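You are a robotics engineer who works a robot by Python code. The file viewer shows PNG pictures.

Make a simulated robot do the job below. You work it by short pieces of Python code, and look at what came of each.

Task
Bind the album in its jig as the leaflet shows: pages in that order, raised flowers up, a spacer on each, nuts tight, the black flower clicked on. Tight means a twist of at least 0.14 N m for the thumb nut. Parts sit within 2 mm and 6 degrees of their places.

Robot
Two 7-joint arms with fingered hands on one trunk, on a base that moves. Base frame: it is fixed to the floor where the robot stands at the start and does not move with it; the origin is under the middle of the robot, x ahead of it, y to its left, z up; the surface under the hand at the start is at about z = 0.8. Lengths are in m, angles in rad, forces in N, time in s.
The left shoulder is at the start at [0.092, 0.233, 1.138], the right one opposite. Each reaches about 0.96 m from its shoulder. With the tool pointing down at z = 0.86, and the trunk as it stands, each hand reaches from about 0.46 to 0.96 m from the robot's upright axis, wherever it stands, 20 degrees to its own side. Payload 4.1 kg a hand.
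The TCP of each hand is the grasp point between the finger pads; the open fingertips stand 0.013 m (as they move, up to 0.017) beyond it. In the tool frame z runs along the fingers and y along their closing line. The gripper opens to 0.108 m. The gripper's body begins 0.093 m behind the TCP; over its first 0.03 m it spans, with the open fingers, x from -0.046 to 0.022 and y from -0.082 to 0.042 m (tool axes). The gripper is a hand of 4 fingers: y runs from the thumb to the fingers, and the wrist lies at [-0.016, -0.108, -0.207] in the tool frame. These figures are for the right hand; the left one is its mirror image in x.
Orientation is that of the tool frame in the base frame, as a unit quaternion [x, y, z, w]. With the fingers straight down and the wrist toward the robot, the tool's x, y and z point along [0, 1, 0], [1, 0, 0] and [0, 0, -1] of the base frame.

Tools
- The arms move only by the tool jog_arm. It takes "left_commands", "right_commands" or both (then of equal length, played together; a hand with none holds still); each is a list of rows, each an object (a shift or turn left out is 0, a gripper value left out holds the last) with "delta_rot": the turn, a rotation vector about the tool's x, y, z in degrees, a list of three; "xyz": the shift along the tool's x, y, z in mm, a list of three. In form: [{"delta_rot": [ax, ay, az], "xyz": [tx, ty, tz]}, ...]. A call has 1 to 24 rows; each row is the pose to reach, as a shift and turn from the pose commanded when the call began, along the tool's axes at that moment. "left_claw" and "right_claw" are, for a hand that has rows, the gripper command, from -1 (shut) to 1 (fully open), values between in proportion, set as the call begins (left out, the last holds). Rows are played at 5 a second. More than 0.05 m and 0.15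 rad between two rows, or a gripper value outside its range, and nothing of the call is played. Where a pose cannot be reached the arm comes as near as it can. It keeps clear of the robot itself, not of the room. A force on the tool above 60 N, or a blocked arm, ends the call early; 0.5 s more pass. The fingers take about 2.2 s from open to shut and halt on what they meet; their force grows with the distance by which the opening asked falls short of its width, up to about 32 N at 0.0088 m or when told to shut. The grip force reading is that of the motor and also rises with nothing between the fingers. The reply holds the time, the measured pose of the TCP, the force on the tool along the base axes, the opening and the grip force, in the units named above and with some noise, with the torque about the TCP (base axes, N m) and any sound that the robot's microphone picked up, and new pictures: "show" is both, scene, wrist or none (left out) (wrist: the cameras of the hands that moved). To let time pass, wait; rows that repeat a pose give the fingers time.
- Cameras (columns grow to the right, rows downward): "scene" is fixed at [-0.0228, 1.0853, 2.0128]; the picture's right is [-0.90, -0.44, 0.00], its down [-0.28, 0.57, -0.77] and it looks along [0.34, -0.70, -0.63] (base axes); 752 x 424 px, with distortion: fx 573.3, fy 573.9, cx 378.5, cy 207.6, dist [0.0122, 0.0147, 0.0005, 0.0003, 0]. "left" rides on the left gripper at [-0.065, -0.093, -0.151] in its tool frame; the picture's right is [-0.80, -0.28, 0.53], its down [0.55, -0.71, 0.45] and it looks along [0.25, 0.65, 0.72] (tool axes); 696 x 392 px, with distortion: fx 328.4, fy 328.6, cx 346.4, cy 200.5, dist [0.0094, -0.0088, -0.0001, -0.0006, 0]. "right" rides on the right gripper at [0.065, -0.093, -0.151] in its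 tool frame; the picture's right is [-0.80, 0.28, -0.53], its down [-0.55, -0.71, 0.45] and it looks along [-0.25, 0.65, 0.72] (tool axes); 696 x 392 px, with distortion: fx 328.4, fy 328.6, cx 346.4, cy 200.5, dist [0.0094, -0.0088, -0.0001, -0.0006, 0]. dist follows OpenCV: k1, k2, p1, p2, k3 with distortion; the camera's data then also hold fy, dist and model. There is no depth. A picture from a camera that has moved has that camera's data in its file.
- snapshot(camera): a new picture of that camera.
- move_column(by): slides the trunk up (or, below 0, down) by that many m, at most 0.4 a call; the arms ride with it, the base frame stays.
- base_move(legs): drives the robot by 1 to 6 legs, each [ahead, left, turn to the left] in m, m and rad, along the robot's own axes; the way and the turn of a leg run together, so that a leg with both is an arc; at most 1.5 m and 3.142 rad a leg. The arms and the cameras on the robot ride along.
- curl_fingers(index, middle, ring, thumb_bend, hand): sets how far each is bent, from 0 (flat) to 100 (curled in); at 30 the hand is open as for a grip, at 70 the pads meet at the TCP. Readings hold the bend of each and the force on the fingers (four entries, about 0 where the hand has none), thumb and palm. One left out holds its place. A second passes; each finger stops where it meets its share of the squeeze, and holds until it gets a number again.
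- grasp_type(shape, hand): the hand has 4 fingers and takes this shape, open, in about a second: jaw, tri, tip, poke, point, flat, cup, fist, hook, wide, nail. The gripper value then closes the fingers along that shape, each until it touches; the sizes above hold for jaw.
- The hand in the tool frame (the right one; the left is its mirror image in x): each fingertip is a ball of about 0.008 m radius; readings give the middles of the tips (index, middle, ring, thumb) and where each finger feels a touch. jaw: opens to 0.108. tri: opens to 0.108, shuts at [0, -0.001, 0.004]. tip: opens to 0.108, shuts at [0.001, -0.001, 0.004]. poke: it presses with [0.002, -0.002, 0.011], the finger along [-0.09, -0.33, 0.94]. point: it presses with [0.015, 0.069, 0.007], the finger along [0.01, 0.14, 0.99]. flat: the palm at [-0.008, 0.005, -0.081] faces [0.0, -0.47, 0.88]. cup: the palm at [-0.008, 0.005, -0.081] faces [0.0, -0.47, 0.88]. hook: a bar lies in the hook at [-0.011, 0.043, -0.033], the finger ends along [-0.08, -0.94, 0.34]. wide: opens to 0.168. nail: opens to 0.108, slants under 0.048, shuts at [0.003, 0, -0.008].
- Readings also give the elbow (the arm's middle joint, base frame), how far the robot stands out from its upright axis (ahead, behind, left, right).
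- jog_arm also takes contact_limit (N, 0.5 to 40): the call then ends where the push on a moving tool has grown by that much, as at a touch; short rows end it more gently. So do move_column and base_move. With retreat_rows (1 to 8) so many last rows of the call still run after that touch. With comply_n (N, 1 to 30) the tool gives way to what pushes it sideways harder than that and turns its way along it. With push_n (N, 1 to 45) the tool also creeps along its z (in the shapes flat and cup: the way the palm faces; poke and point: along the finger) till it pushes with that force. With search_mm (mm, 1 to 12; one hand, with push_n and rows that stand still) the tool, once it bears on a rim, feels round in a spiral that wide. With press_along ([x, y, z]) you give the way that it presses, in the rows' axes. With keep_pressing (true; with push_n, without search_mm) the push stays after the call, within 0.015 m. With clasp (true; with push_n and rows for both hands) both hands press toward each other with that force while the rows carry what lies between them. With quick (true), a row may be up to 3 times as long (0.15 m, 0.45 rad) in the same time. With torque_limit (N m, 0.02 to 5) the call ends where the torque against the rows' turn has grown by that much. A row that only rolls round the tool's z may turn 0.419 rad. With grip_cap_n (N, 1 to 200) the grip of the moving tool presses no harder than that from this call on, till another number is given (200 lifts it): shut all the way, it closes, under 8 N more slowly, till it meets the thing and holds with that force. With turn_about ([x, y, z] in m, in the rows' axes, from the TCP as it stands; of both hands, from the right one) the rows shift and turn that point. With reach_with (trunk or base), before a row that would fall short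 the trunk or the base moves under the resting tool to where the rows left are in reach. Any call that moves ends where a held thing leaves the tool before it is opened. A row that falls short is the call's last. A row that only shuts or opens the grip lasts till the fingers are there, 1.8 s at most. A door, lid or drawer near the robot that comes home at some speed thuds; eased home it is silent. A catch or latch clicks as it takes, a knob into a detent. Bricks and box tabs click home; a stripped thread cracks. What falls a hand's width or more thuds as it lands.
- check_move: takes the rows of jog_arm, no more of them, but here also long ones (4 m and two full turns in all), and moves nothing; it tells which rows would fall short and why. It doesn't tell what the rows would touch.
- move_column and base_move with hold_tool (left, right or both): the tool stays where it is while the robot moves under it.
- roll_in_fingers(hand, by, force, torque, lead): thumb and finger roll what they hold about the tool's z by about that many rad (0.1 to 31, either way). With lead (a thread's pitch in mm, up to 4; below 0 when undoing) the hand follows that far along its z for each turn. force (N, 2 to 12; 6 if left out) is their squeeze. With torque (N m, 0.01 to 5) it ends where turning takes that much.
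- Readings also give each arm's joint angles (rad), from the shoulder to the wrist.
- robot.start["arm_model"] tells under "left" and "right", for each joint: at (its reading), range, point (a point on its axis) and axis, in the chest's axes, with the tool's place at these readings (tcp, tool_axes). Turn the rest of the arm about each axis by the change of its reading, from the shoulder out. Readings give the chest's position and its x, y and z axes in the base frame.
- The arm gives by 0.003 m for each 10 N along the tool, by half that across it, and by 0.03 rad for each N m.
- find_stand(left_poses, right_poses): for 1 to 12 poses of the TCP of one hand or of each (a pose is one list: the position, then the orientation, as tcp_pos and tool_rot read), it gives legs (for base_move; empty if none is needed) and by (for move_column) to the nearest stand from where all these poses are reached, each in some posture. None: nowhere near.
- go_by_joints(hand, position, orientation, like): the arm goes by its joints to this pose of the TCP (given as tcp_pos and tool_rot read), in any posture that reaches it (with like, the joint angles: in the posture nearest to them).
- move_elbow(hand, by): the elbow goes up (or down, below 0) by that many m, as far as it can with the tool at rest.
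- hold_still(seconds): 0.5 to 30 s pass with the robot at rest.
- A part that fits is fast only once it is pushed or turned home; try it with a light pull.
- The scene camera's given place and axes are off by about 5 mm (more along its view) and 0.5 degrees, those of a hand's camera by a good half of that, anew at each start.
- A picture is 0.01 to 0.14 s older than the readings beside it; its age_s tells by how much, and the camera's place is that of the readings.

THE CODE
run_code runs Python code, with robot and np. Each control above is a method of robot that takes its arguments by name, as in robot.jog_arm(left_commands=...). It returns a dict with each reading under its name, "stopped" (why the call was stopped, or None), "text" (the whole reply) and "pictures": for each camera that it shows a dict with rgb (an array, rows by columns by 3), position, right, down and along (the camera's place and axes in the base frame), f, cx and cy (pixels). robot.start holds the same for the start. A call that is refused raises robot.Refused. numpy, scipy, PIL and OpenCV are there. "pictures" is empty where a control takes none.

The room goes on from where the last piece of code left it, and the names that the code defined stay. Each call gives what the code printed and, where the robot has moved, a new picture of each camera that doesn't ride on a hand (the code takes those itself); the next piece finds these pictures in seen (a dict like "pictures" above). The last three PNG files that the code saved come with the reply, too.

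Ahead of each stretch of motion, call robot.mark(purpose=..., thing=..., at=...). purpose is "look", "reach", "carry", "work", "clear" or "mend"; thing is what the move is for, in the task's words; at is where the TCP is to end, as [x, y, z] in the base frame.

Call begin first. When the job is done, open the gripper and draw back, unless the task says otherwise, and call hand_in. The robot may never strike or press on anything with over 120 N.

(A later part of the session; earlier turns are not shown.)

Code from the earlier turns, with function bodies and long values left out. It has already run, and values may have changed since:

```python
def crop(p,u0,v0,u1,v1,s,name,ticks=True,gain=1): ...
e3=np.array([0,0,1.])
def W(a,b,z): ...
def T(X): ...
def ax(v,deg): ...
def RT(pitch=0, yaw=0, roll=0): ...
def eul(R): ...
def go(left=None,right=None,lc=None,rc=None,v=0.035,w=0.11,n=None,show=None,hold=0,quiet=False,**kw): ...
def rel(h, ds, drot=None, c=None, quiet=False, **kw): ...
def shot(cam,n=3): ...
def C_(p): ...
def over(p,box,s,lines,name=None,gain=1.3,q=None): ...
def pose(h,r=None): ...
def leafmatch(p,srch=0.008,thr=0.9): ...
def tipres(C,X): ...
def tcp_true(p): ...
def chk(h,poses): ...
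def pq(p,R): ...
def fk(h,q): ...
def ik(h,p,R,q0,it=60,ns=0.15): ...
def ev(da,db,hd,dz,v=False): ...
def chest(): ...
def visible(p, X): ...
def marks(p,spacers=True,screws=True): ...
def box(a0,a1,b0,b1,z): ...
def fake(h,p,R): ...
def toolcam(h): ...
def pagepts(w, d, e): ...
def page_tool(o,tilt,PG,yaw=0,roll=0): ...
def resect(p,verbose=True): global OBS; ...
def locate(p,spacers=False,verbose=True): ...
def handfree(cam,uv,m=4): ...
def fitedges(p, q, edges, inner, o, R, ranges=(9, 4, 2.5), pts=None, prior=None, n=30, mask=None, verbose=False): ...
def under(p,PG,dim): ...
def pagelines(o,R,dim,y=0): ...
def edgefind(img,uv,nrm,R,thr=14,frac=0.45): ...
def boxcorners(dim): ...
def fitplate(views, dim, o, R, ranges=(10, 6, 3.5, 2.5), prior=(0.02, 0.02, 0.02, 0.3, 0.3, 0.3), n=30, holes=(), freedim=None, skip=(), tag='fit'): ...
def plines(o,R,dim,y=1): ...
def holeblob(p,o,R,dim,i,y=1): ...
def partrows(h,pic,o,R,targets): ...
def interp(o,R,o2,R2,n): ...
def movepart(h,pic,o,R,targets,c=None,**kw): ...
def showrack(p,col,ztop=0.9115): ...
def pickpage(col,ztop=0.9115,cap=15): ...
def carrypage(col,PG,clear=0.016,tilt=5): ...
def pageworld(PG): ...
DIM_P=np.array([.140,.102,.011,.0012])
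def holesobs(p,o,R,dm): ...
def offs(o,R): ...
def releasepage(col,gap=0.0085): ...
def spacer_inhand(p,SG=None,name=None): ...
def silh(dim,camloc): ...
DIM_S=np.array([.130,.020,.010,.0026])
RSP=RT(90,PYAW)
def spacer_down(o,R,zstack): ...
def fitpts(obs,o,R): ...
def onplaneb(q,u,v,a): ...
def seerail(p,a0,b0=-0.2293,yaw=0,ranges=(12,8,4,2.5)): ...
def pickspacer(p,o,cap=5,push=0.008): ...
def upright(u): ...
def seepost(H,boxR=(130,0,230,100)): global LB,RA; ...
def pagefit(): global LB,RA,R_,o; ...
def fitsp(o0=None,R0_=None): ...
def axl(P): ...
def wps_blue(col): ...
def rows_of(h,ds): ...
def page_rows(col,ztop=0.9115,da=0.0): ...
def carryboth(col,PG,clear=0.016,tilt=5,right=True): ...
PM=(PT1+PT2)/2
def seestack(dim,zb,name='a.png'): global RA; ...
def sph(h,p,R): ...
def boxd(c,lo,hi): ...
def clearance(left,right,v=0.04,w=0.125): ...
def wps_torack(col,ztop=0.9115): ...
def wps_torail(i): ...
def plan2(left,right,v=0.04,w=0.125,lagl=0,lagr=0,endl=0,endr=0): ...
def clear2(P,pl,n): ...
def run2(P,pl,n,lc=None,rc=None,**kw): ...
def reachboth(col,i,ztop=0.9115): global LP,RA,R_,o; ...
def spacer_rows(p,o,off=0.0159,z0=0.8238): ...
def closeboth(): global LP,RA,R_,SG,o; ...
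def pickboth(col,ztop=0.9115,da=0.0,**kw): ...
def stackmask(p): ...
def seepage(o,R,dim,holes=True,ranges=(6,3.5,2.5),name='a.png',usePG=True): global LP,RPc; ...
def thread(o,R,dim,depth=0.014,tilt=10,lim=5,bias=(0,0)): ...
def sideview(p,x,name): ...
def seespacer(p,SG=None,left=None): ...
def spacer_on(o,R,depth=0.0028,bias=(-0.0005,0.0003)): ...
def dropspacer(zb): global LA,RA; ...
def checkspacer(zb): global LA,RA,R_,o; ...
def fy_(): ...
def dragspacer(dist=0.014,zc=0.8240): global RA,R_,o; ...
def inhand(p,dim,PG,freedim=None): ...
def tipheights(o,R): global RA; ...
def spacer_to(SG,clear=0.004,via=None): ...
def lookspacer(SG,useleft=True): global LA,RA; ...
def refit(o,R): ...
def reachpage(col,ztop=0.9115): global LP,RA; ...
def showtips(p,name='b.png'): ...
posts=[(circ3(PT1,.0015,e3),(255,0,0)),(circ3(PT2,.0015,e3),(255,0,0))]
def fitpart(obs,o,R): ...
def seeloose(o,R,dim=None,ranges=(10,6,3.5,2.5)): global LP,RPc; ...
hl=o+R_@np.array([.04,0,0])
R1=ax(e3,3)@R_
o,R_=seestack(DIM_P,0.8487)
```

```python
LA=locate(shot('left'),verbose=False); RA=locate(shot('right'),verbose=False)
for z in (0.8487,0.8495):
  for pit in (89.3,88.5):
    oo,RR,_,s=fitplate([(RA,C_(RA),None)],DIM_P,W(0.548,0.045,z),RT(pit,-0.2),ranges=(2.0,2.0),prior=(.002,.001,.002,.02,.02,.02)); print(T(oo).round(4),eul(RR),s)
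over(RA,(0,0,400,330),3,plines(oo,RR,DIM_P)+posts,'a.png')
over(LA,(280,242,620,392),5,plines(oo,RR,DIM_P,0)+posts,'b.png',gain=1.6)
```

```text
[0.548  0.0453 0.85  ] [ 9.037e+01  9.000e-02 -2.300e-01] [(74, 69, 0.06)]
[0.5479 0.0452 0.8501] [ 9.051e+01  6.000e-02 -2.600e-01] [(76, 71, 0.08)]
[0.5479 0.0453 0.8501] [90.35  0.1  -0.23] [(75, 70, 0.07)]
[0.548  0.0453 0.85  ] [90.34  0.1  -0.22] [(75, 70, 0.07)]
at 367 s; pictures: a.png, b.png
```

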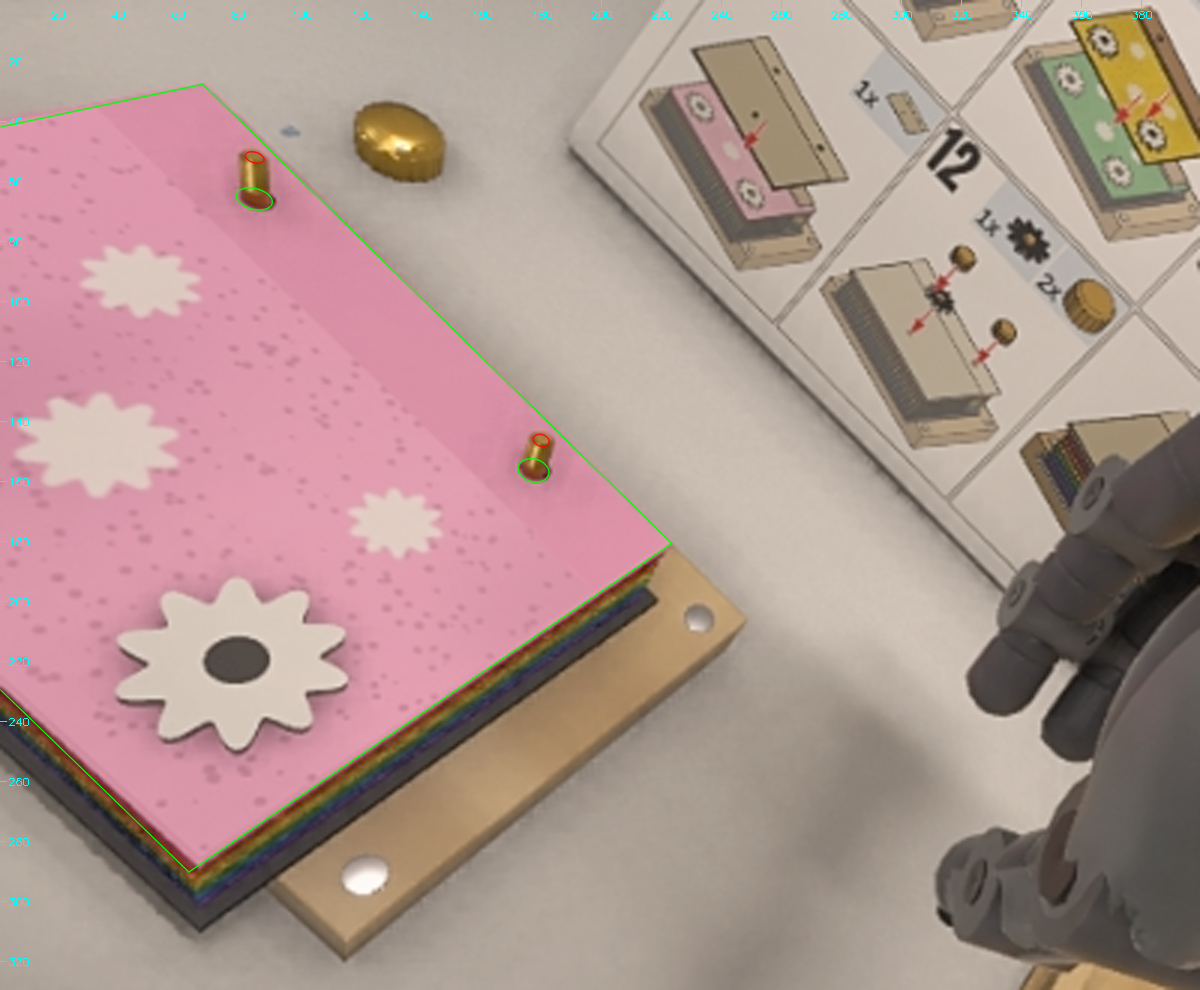

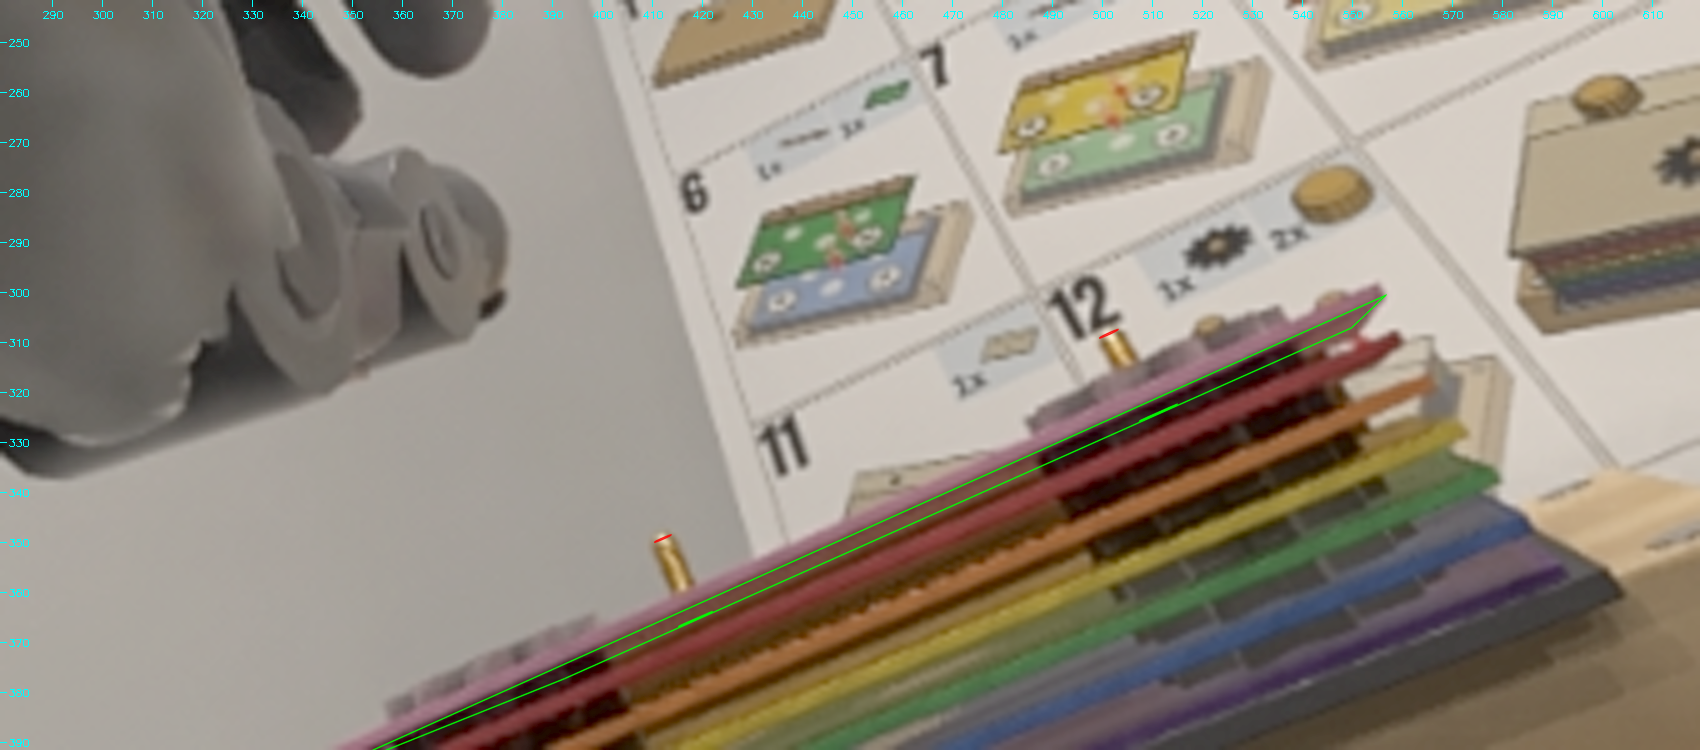

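```python
ZTOP=0.8545; SPLEFT=set()
robot.mark(purpose='reach',thing='spacer',at=list(W(0.632,-0.229,0.827)))
r=go(right=[(W(0.602,-0.195,0.868),RT(0.5,4)),(W(0.6305,-0.2295,0.837),RT(0.7,0))],v=0.04)
RA=locate(shot('right'),True)
o,R_,st=seerail(RA,0.6372,yaw=-0.3,ranges=(6,4,2.5)); print(T(o).round(4),eul(R_),st,T(tcp_true(RA)[0]).round(4))
over(RA,(130,60,480,362),3,plines(o,R_,DIM_S),'b.png')
```

```text
right t 368.2 T [ 0.6276 -0.2291  0.8365] pyr [0.47 0.09 0.19] F [-0.8  0.8  0.1] M [ 0.   -0.05  0.02] gap 0.0248 ff [0.1, 0.1, 0.0, 0.0, 0.1, 0.0] stop None
resect right 7 rms 0.13 [ 1.4 -0.3  0.1] [-0.01  0.01 -0.09]
[ 0.6374 -0.2291  0.8133] [ 9.002e+01 -2.400e-01 -3.000e-02] [(95, 87, 0.1)] [ 0.629  -0.2293  0.8365]
at 368 s; pictures: scene, b.png
```

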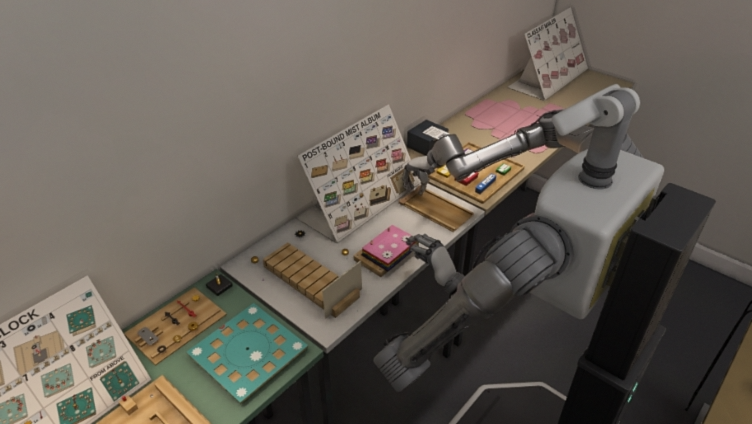

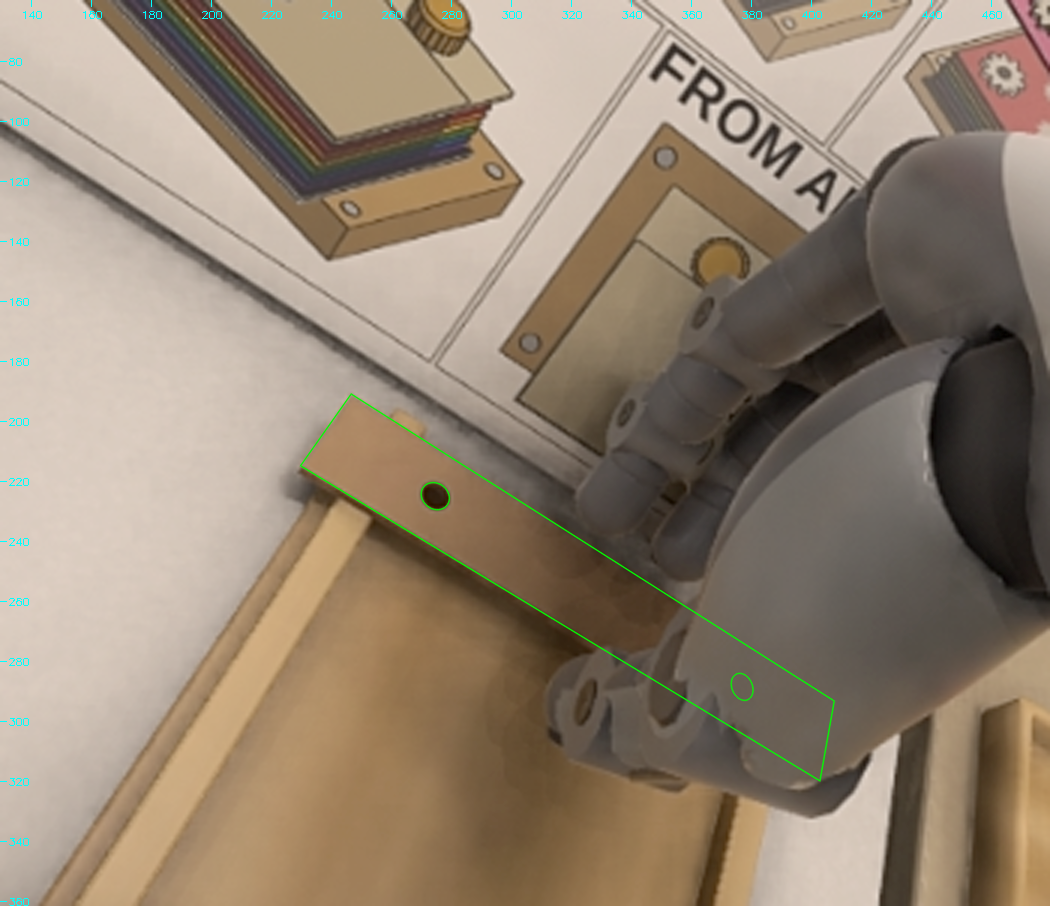

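```python
tp=T(tcp_true(RA)[0]); c=T(o); d=np.array([c[0]-0.0045,c[1],0.8268])-tp
robot.mark(purpose='work',thing='spacer',at=list(W(*(tp+d+[-0.012,0,0]))))
r=rel('right',[d*[1,1,0.45],d,d+[-0.0005,0,-0.0002],d+[-0.005,0,-0.0005],d+[-0.013,0,-0.0006],d+[-0.019,0,-0.0006],d+[-0.018,0,-0.0006],d+[-0.0125,0,-0.0006]],drot=[(0,-0.4,0)]*8)
RA=locate(shot('right'),True); o,R_,st=seerail(RA,0.620,c[1],yaw=0,ranges=(8,4,2.5)); print(T(o).round(4),eul(R_),st,T(tcp_true(RA)[0]).round(4))
over(RA,(130,60,480,362),3,plines(o,R_,DIM_S),'b.png')
```

```text
right t 370.3 T [ 0.6221 -0.2272  0.8232] pyr [1.17 0.04 0.22] F [ 0.5 -0.3 -0.2] M [ 0.02 -0.06 -0.01] gap 0.0236 ff [0.1, 0.1, 0.1, 0.0, 0.1, 0.1] stop None
resect right 6 rms 0.12 [1.1 0.2 1.8] [-0.01 -0.   -0.02]
[ 0.6249 -0.2289  0.8132] [89.98  0.13 -0.09] [(97, 91, 0.11)] [ 0.6233 -0.227   0.825 ]
at 370 s; pictures: scene, b.png
```

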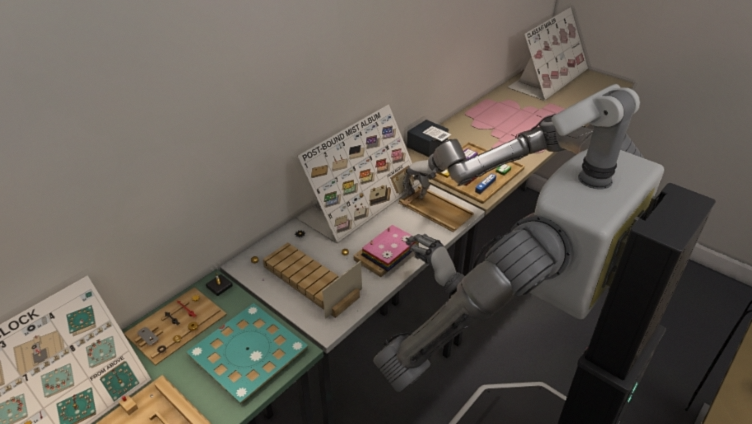

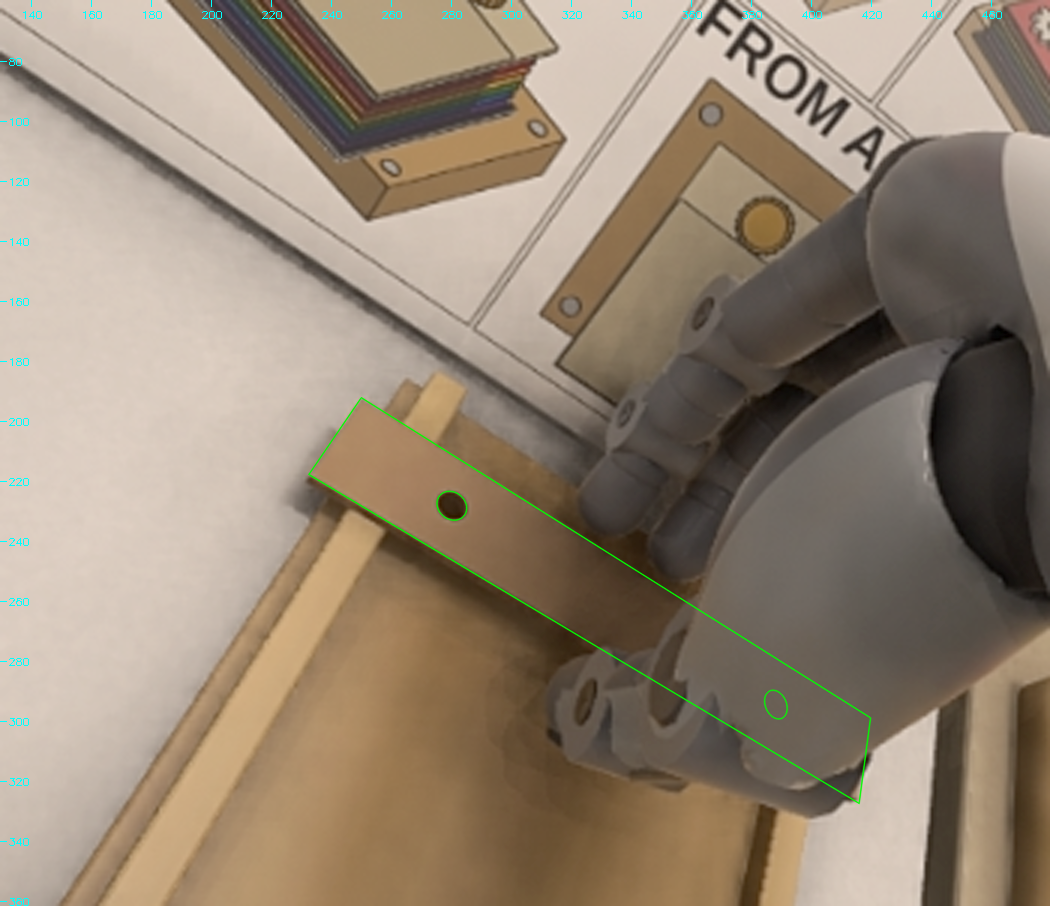

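```python
tp=T(tcp_true(RA)[0]); c=T(o); d=np.array([c[0]+0.0006,c[1],0.8189])-tp
robot.mark(purpose='reach',thing='spacer',at=list(W(*(tp+d))))
r=rel('right',[d*[1,1,0.4],d])
print(tipheights(o,R_))
o,R_,st=seerail(RA,c[0],c[1],yaw=0.1,ranges=(4,2.5)); print(T(o).round(4),eul(R_),st)
```

```text
right t 371.3 T [ 0.6246 -0.2287  0.8182] pyr [1.25 0.07 0.23] F [ 0.1 -0.2  0. ] M [ 0.01  0.02 -0.04] gap 0.0236 ff [0.0, 0.0, 0.1, 0.0, 0.0, 0.1] stop None
tcp [ 0.6248 -0.2296  0.819 ] tips [[9.9, 2.3, 19.9], [-10.1, 1.6, 20.4], [-0.9, 2.1, -21.2]]
2.0102209166136076
[ 0.6252 -0.229   0.8132] [89.98 -0.09 -0.97] [(103, 96, 0.11)]
at 371 s; pictures: scene
```

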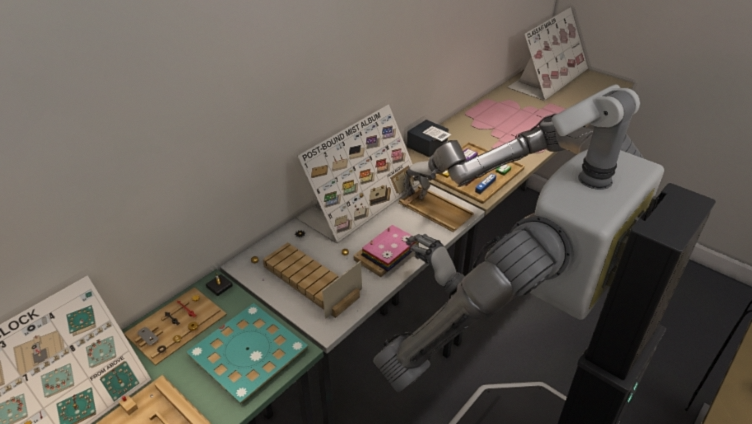

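```python
o,R_=W(0.6250,-0.229,0.8132),RT(90,0)
r=rel('right',[(0,0,0)]*5,c=-1,grip_cap_n=4)
h=tipheights(o,R_); print(h)
o,R_,st=seerail(RA,0.6243,-0.229,yaw=0,ranges=(4,2.5)); print(T(o).round(4),eul(R_),st)
ff=r['right_finger forces']
if min(ff[0],ff[1])>1.2 and ff[4]>3 and 1.2<h<2.7:
    tp,tR=tcp_true(RA); SG=(tR.T@(o-tp),tR.T@R_)
    robot.mark(purpose='carry',thing='spacer',at=list(PM+e3*0.003))
    r=rel('right',[(0,0,0.004),(-0.001,0.001,0.012)])
    RA=locate(shot('right'),True,verbose=False); o,R_,SG=seespacer(RA,SG)
over(RA,(130,60,480,362),3,plines(o,R_,DIM_S),'b.png')
```

```text
right t 372.7 T [ 0.6249 -0.2284  0.8181] pyr [1.25 0.07 0.24] F [ 0.2 -0.2  0.1] M [-0.01 -0.01  0.  ] gap 0.0191 ff [1.4, 1.7, 0.0, 0.1, 3.0, 0.0] stop None
  extra {'right_touch': [[0.0101, 0.0104, 0.0043], [-0.0096, 0.0103, 0.0027], None, [-0.0015, -0.0101, 0.0034]]}
tcp [ 0.6251 -0.2293  0.8189] tips [[8.7, 3.0, 16.3], [-9.3, 1.3, 15.7], [0.1, 1.9, -16.6]]
2.054959058684283
[ 0.6244 -0.2288  0.8132] [ 8.956e+01 -1.850e+00 -6.000e-02] [(105, 105, 0.08)]
at 373 s; pictures: scene, b.png
```

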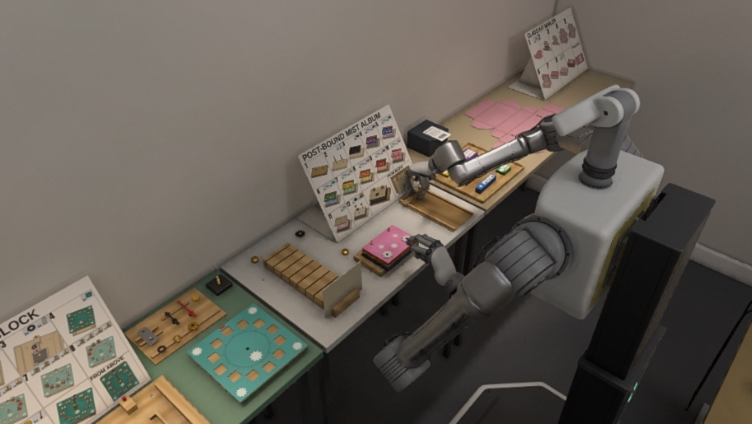

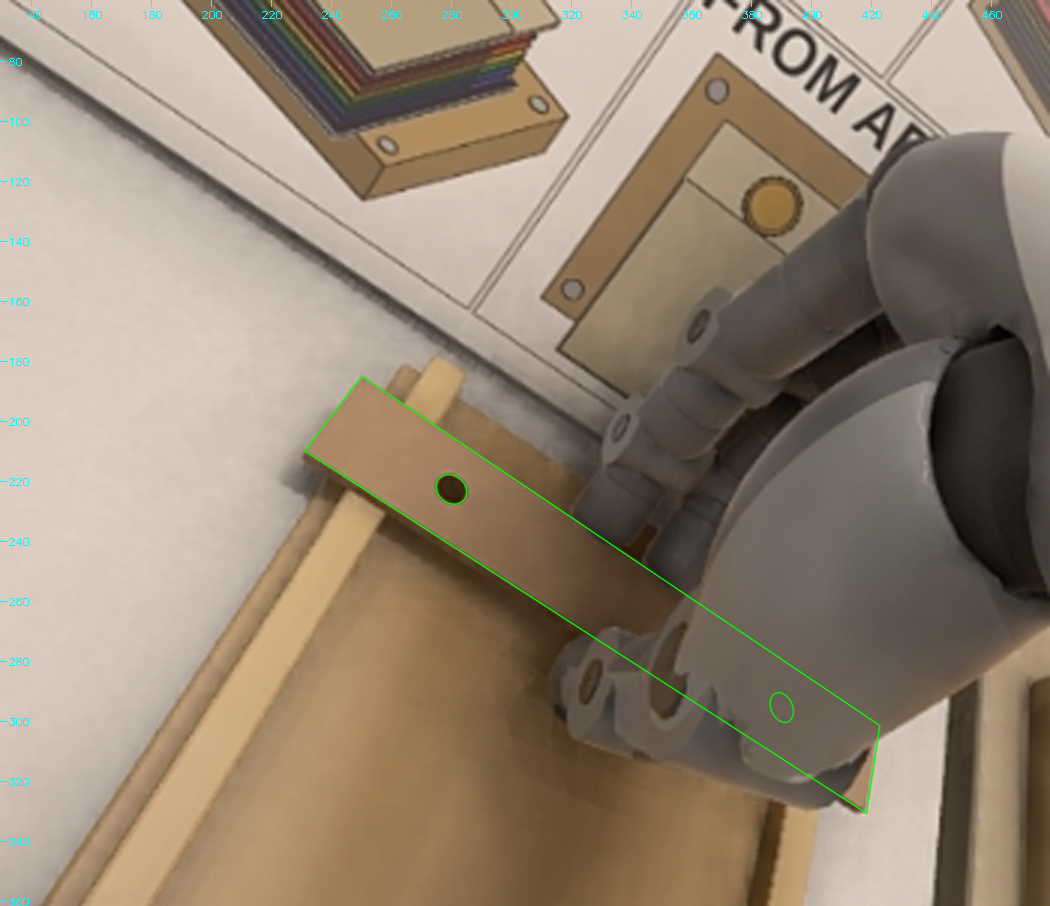

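```python
tp,tR=tcp_true(RA); SG=(tR.T@(o-tp),tR.T@R_)
robot.mark(purpose='carry',thing='spacer',at=list(PM+e3*0.003))
r=rel('right',[(0,0,0.004),(-0.001,0.001,0.012)])
RA=locate(shot('right'),True,verbose=False); o,R_,SG=seespacer(RA,SG)
over(RA,(130,60,480,362),3,plines(o,R_,DIM_S),'b.png')
```

```text
right t 373.5 T [ 0.6229 -0.2289  0.8301] pyr [ 1.25 -0.    0.2 ] F [ 0.8 -0.3 -0.6] M [-0.    0.01 -0.01] gap 0.0191 ff [1.3, 1.8, 0.0, 0.0, 3.0, 0.0] stop None
  extra {'right_touch': [[0.0101, 0.0107, 0.0041], [-0.0088, 0.0103, 0.0023], None, [-0.001, -0.0098, 0.0033]]}
spacer in hand [ 0.4 -0.9  5.6] [ 2.18 -1.64 -2.71] [(102, 102, 0.06)] 1 | world [89.13 -1.68 -2.47] R [  73.9 -273.9  -35.3] L [  76.1 -273.5  -38.8]
at 373 s; pictures: scene, b.png
```

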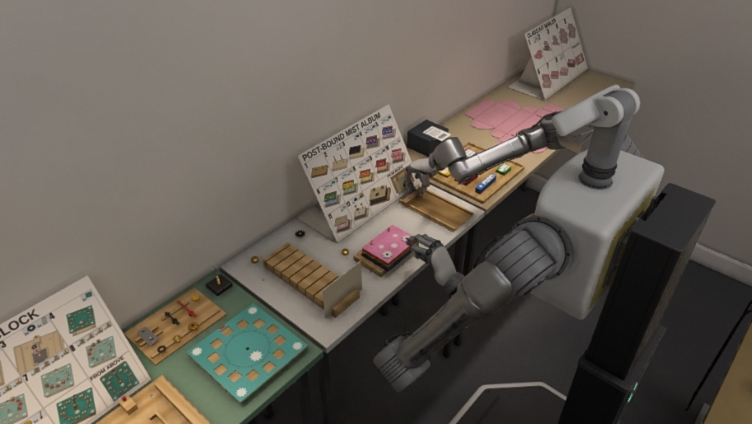

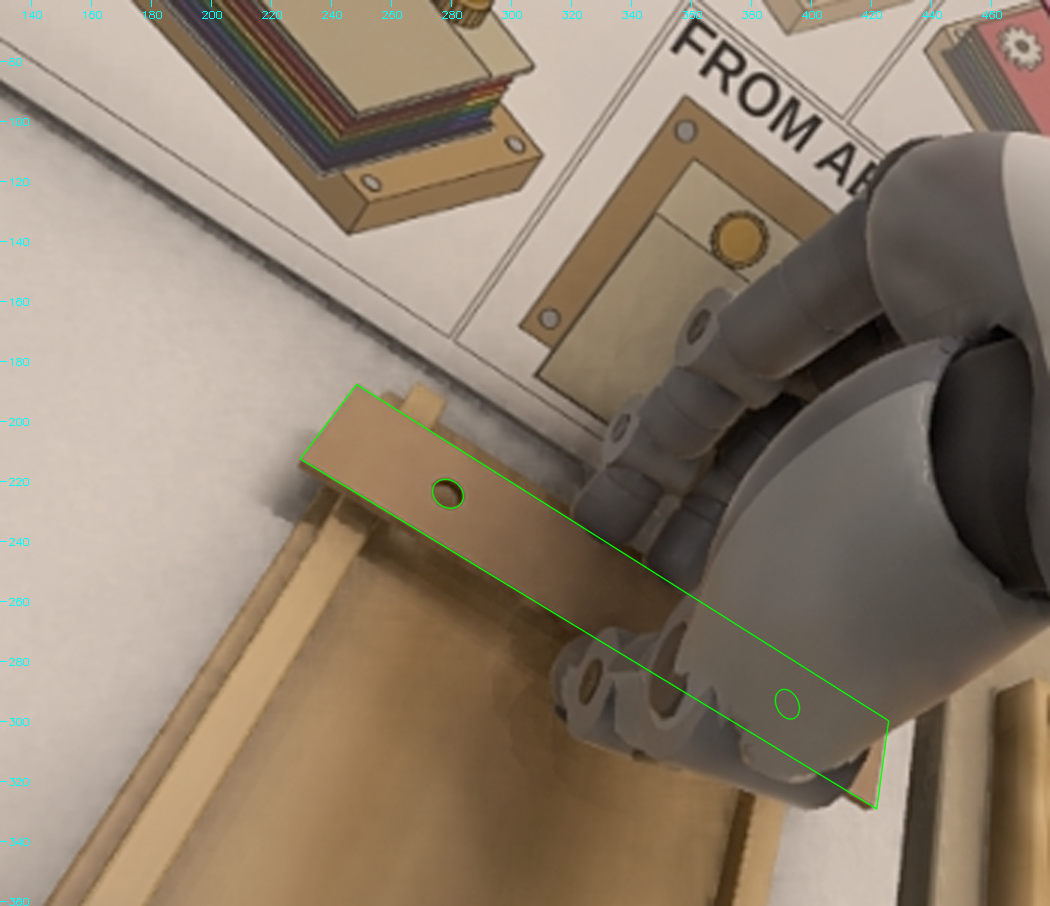

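```python
r=spacer_to(SG,0.007)
o,R_,SG=lookspacer(SG)
```

```text
right t 376.4 T [0.5498 0.0464 0.8716] pyr [2.2  1.26 2.41] F [-0.6  0.   0.8] M [-0.01  0.01  0.01] gap 0.0179 ff [1.6, 1.6, 0.0, 0.1, 3.3, 0.1] stop None
  extra {'right_touch': [[0.0103, 0.0106, 0.004], [-0.0099, 0.0091, 0.0035], None, [-0.0013, -0.0108, 0.0026]]}
spacer in hand [ 0.4 -1.3  5.8] [ 1.67 -0.94  0.7 ] [(97, 95, 0.05)] 1 | world [90.51  0.28  3.22] R [2.6 0.6 3.5] L [2. 1. 8.]
refit [ 0.5 -1.2  5.9] [ 1.49 -1.19  0.21] [(97, 94, 0.13), (220, 211, 0.14)] | world [9.069e+01 1.000e-02 2.740e+00] R [2.5 0.7 3.7] L [2.3 1.1 7.5]
at 376 s; pictures: scene, a.png
```

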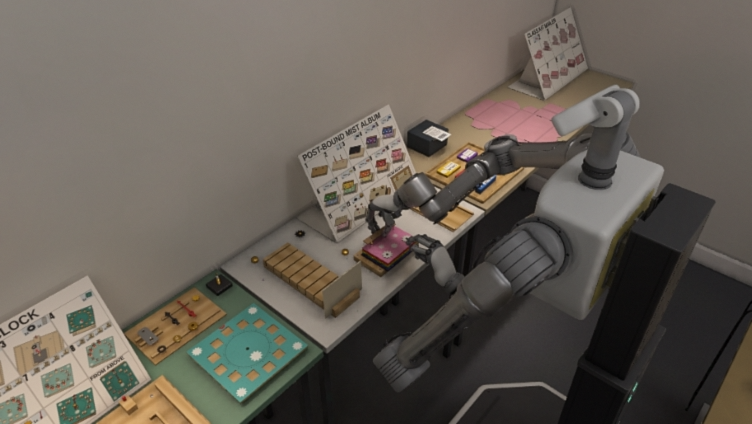

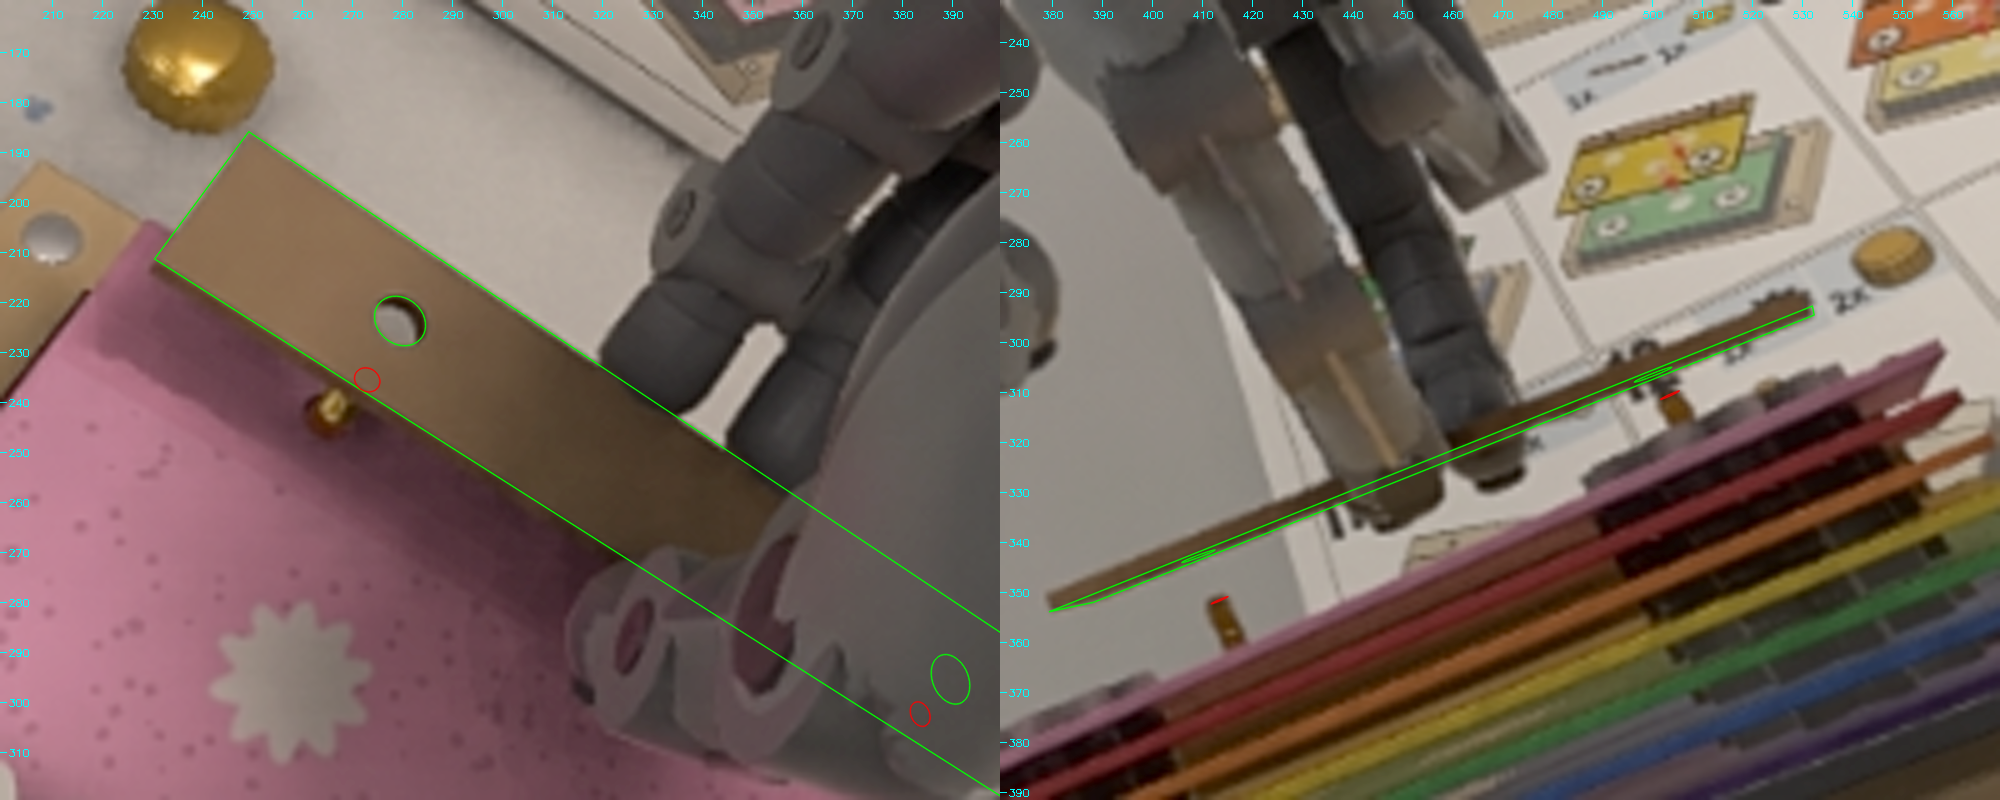

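```python
r=movepart('right',RA,o,R_,interp(o,R_,PM+W(0.0003,0.0,0.003),RSP,2))
o,R_,SG=lookspacer(SG)
```

```text
right t 377.3 T [0.548  0.0447 0.87  ] pyr [ 1.33  1.27 -0.06] F [-0.2 -0.1  0.6] M [-0.05  0.01  0.02] gap 0.018 ff [1.4, 1.5, 0.0, 0.1, 3.0, 0.0] stop None
  extra {'right_touch': [[0.0106, 0.0099, 0.0041], [-0.0097, 0.01, 0.0042], None, [-0.0012, -0.0102, 0.0025]]}
spacer in hand [ 0.3 -1.   6.3] [ 1.8  -0.66  1.18] [(106, 104, 0.06)] 1 | world [89.54  0.57  1.17] R [ 0.8 -1.4  1.7] L [-0.2 -0.9  3.3]
refit [ 0.4 -1.2  5.9] [ 1.85 -1.25  0.14] [(107, 105, 0.11), (202, 193, 0.18)] | world [ 8.949e+01 -3.000e-02  1.300e-01] R [ 0.2 -1.3  2.8] L [ 0.  -0.8  3. ]
at 377 s; pictures: scene, a.png
```

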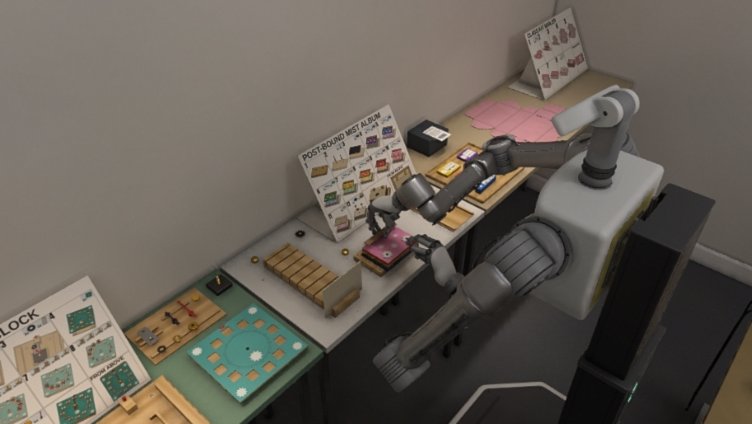

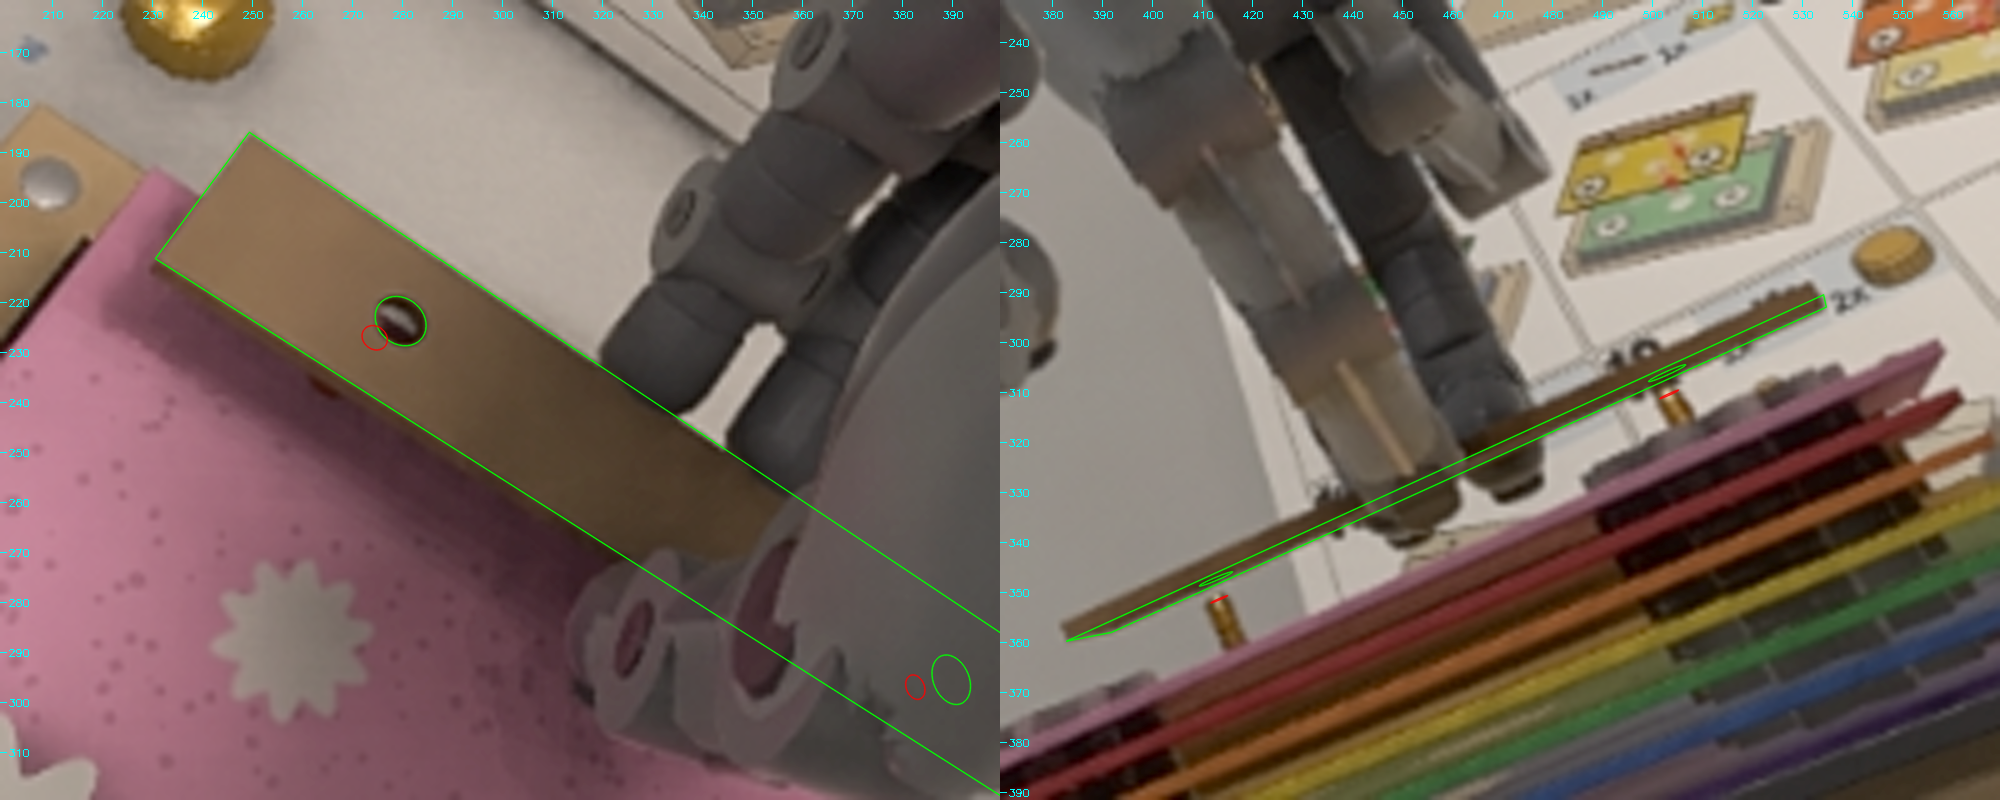

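```python
r=spacer_on(o,R_,depth=0.0032,bias=(-0.0001,0.0))
o,R_,SG=lookspacer(SG)
```

```text
right t 378.6 T [0.5458 0.0463 0.8637] pyr [ 1.98  1.22 -0.15] F [-0.1  0.6  0. ] M [-0.03  0.01 -0.02] gap 0.0187 ff [1.5, 1.7, 0.1, 0.1, 2.8, 0.0] stop None
  extra {'right_touch': [[0.0086, 0.0098, 0.0038], [-0.01, 0.009, 0.0047], None, [-0.0009, -0.0113, 0.0027]]}
spacer in hand [ 0.3 -1.   6.1] [ 1.12 -0.85  3.32] [(102, 98, 0.07)] 1 | world [90.85  0.43  3.25] R [-1.   0.1 -5.4] L [-1.8  0.5 -0.9]
refit [ 0.4 -1.8  4.9] [ 1.22 -0.54  3.97] [(102, 98, 0.11), (58, 55, 0.26)] | world [90.76  0.75  3.88] R [-1.7  0.2 -4.7] L [-2.9  0.5  0.7]
at 379 s; pictures: scene, a.png
```

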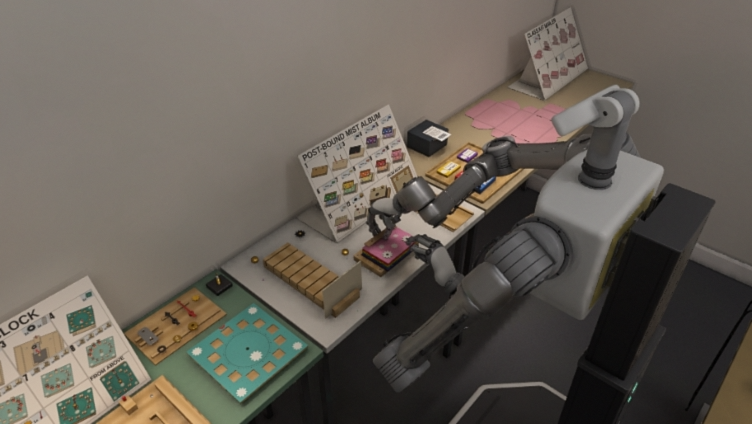

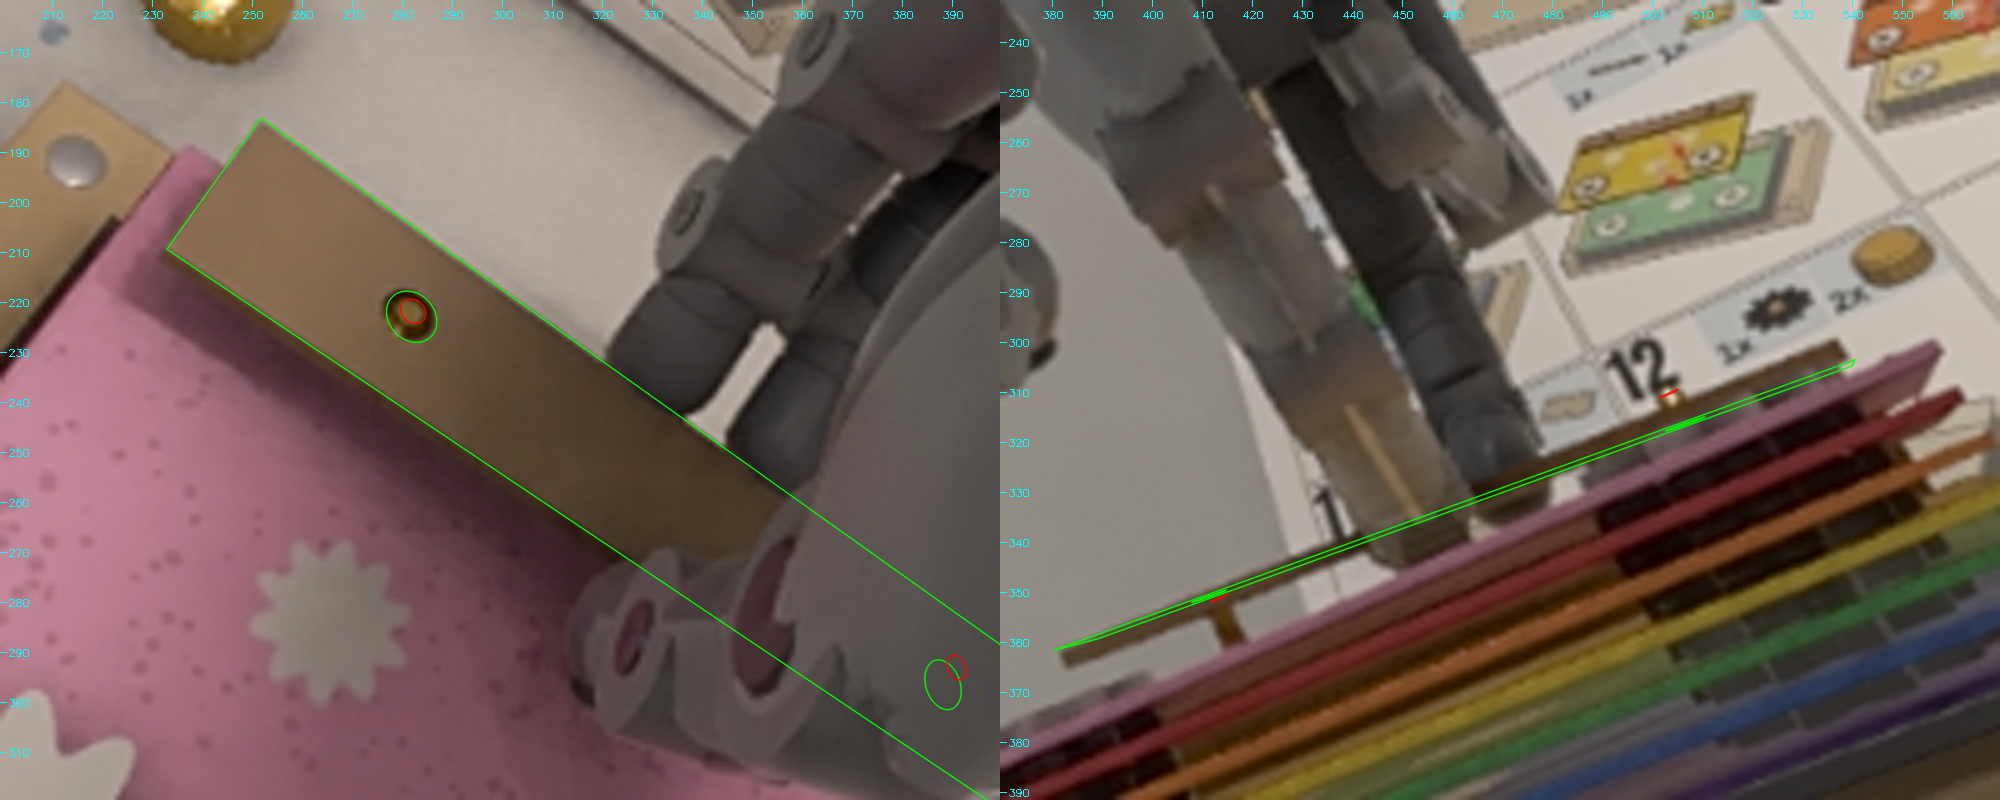

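```python
r=rel('right',[(0.0009,-0.0002,0)],drot=[(-0.8,0,0)])
o,R_,SG=lookspacer(SG)
crop(LA,370,280,560,380,8,'b.png',gain=1.5)
```

```text
right t 379.3 T [0.5476 0.0464 0.8659] pyr [ 1.88  1.22 -0.9 ] F [-0.5  0.1  0.1] M [0.02 0.01 0.04] gap 0.0186 ff [1.3, 1.7, 0.0, 0.0, 3.1, 0.0] stop None
  extra {'right_touch': [[0.0098, 0.0101, 0.0044], [-0.0101, 0.009, 0.0042], None, [-0.0005, -0.0112, 0.0034]]}
spacer in hand [ 0.2 -0.9  6.2] [ 2.41 -1.46  1.19] [(105, 105, 0.07)] 1 | world [89.47 -0.26  0.35] R [-0.5 -0.1 -3.4] L [-0.3  0.4 -2.9]
refit [ 0.2 -0.2  7.3] [ 1.66 -1.47  1.2 ] [(106, 106, 0.06), (0, 0, 0)] | world [90.22 -0.26  0.37] R [ 0.2 -0.1 -4.5] L [ 0.4  0.4 -4. ]
at 379 s; pictures: scene, a.png, b.png
```

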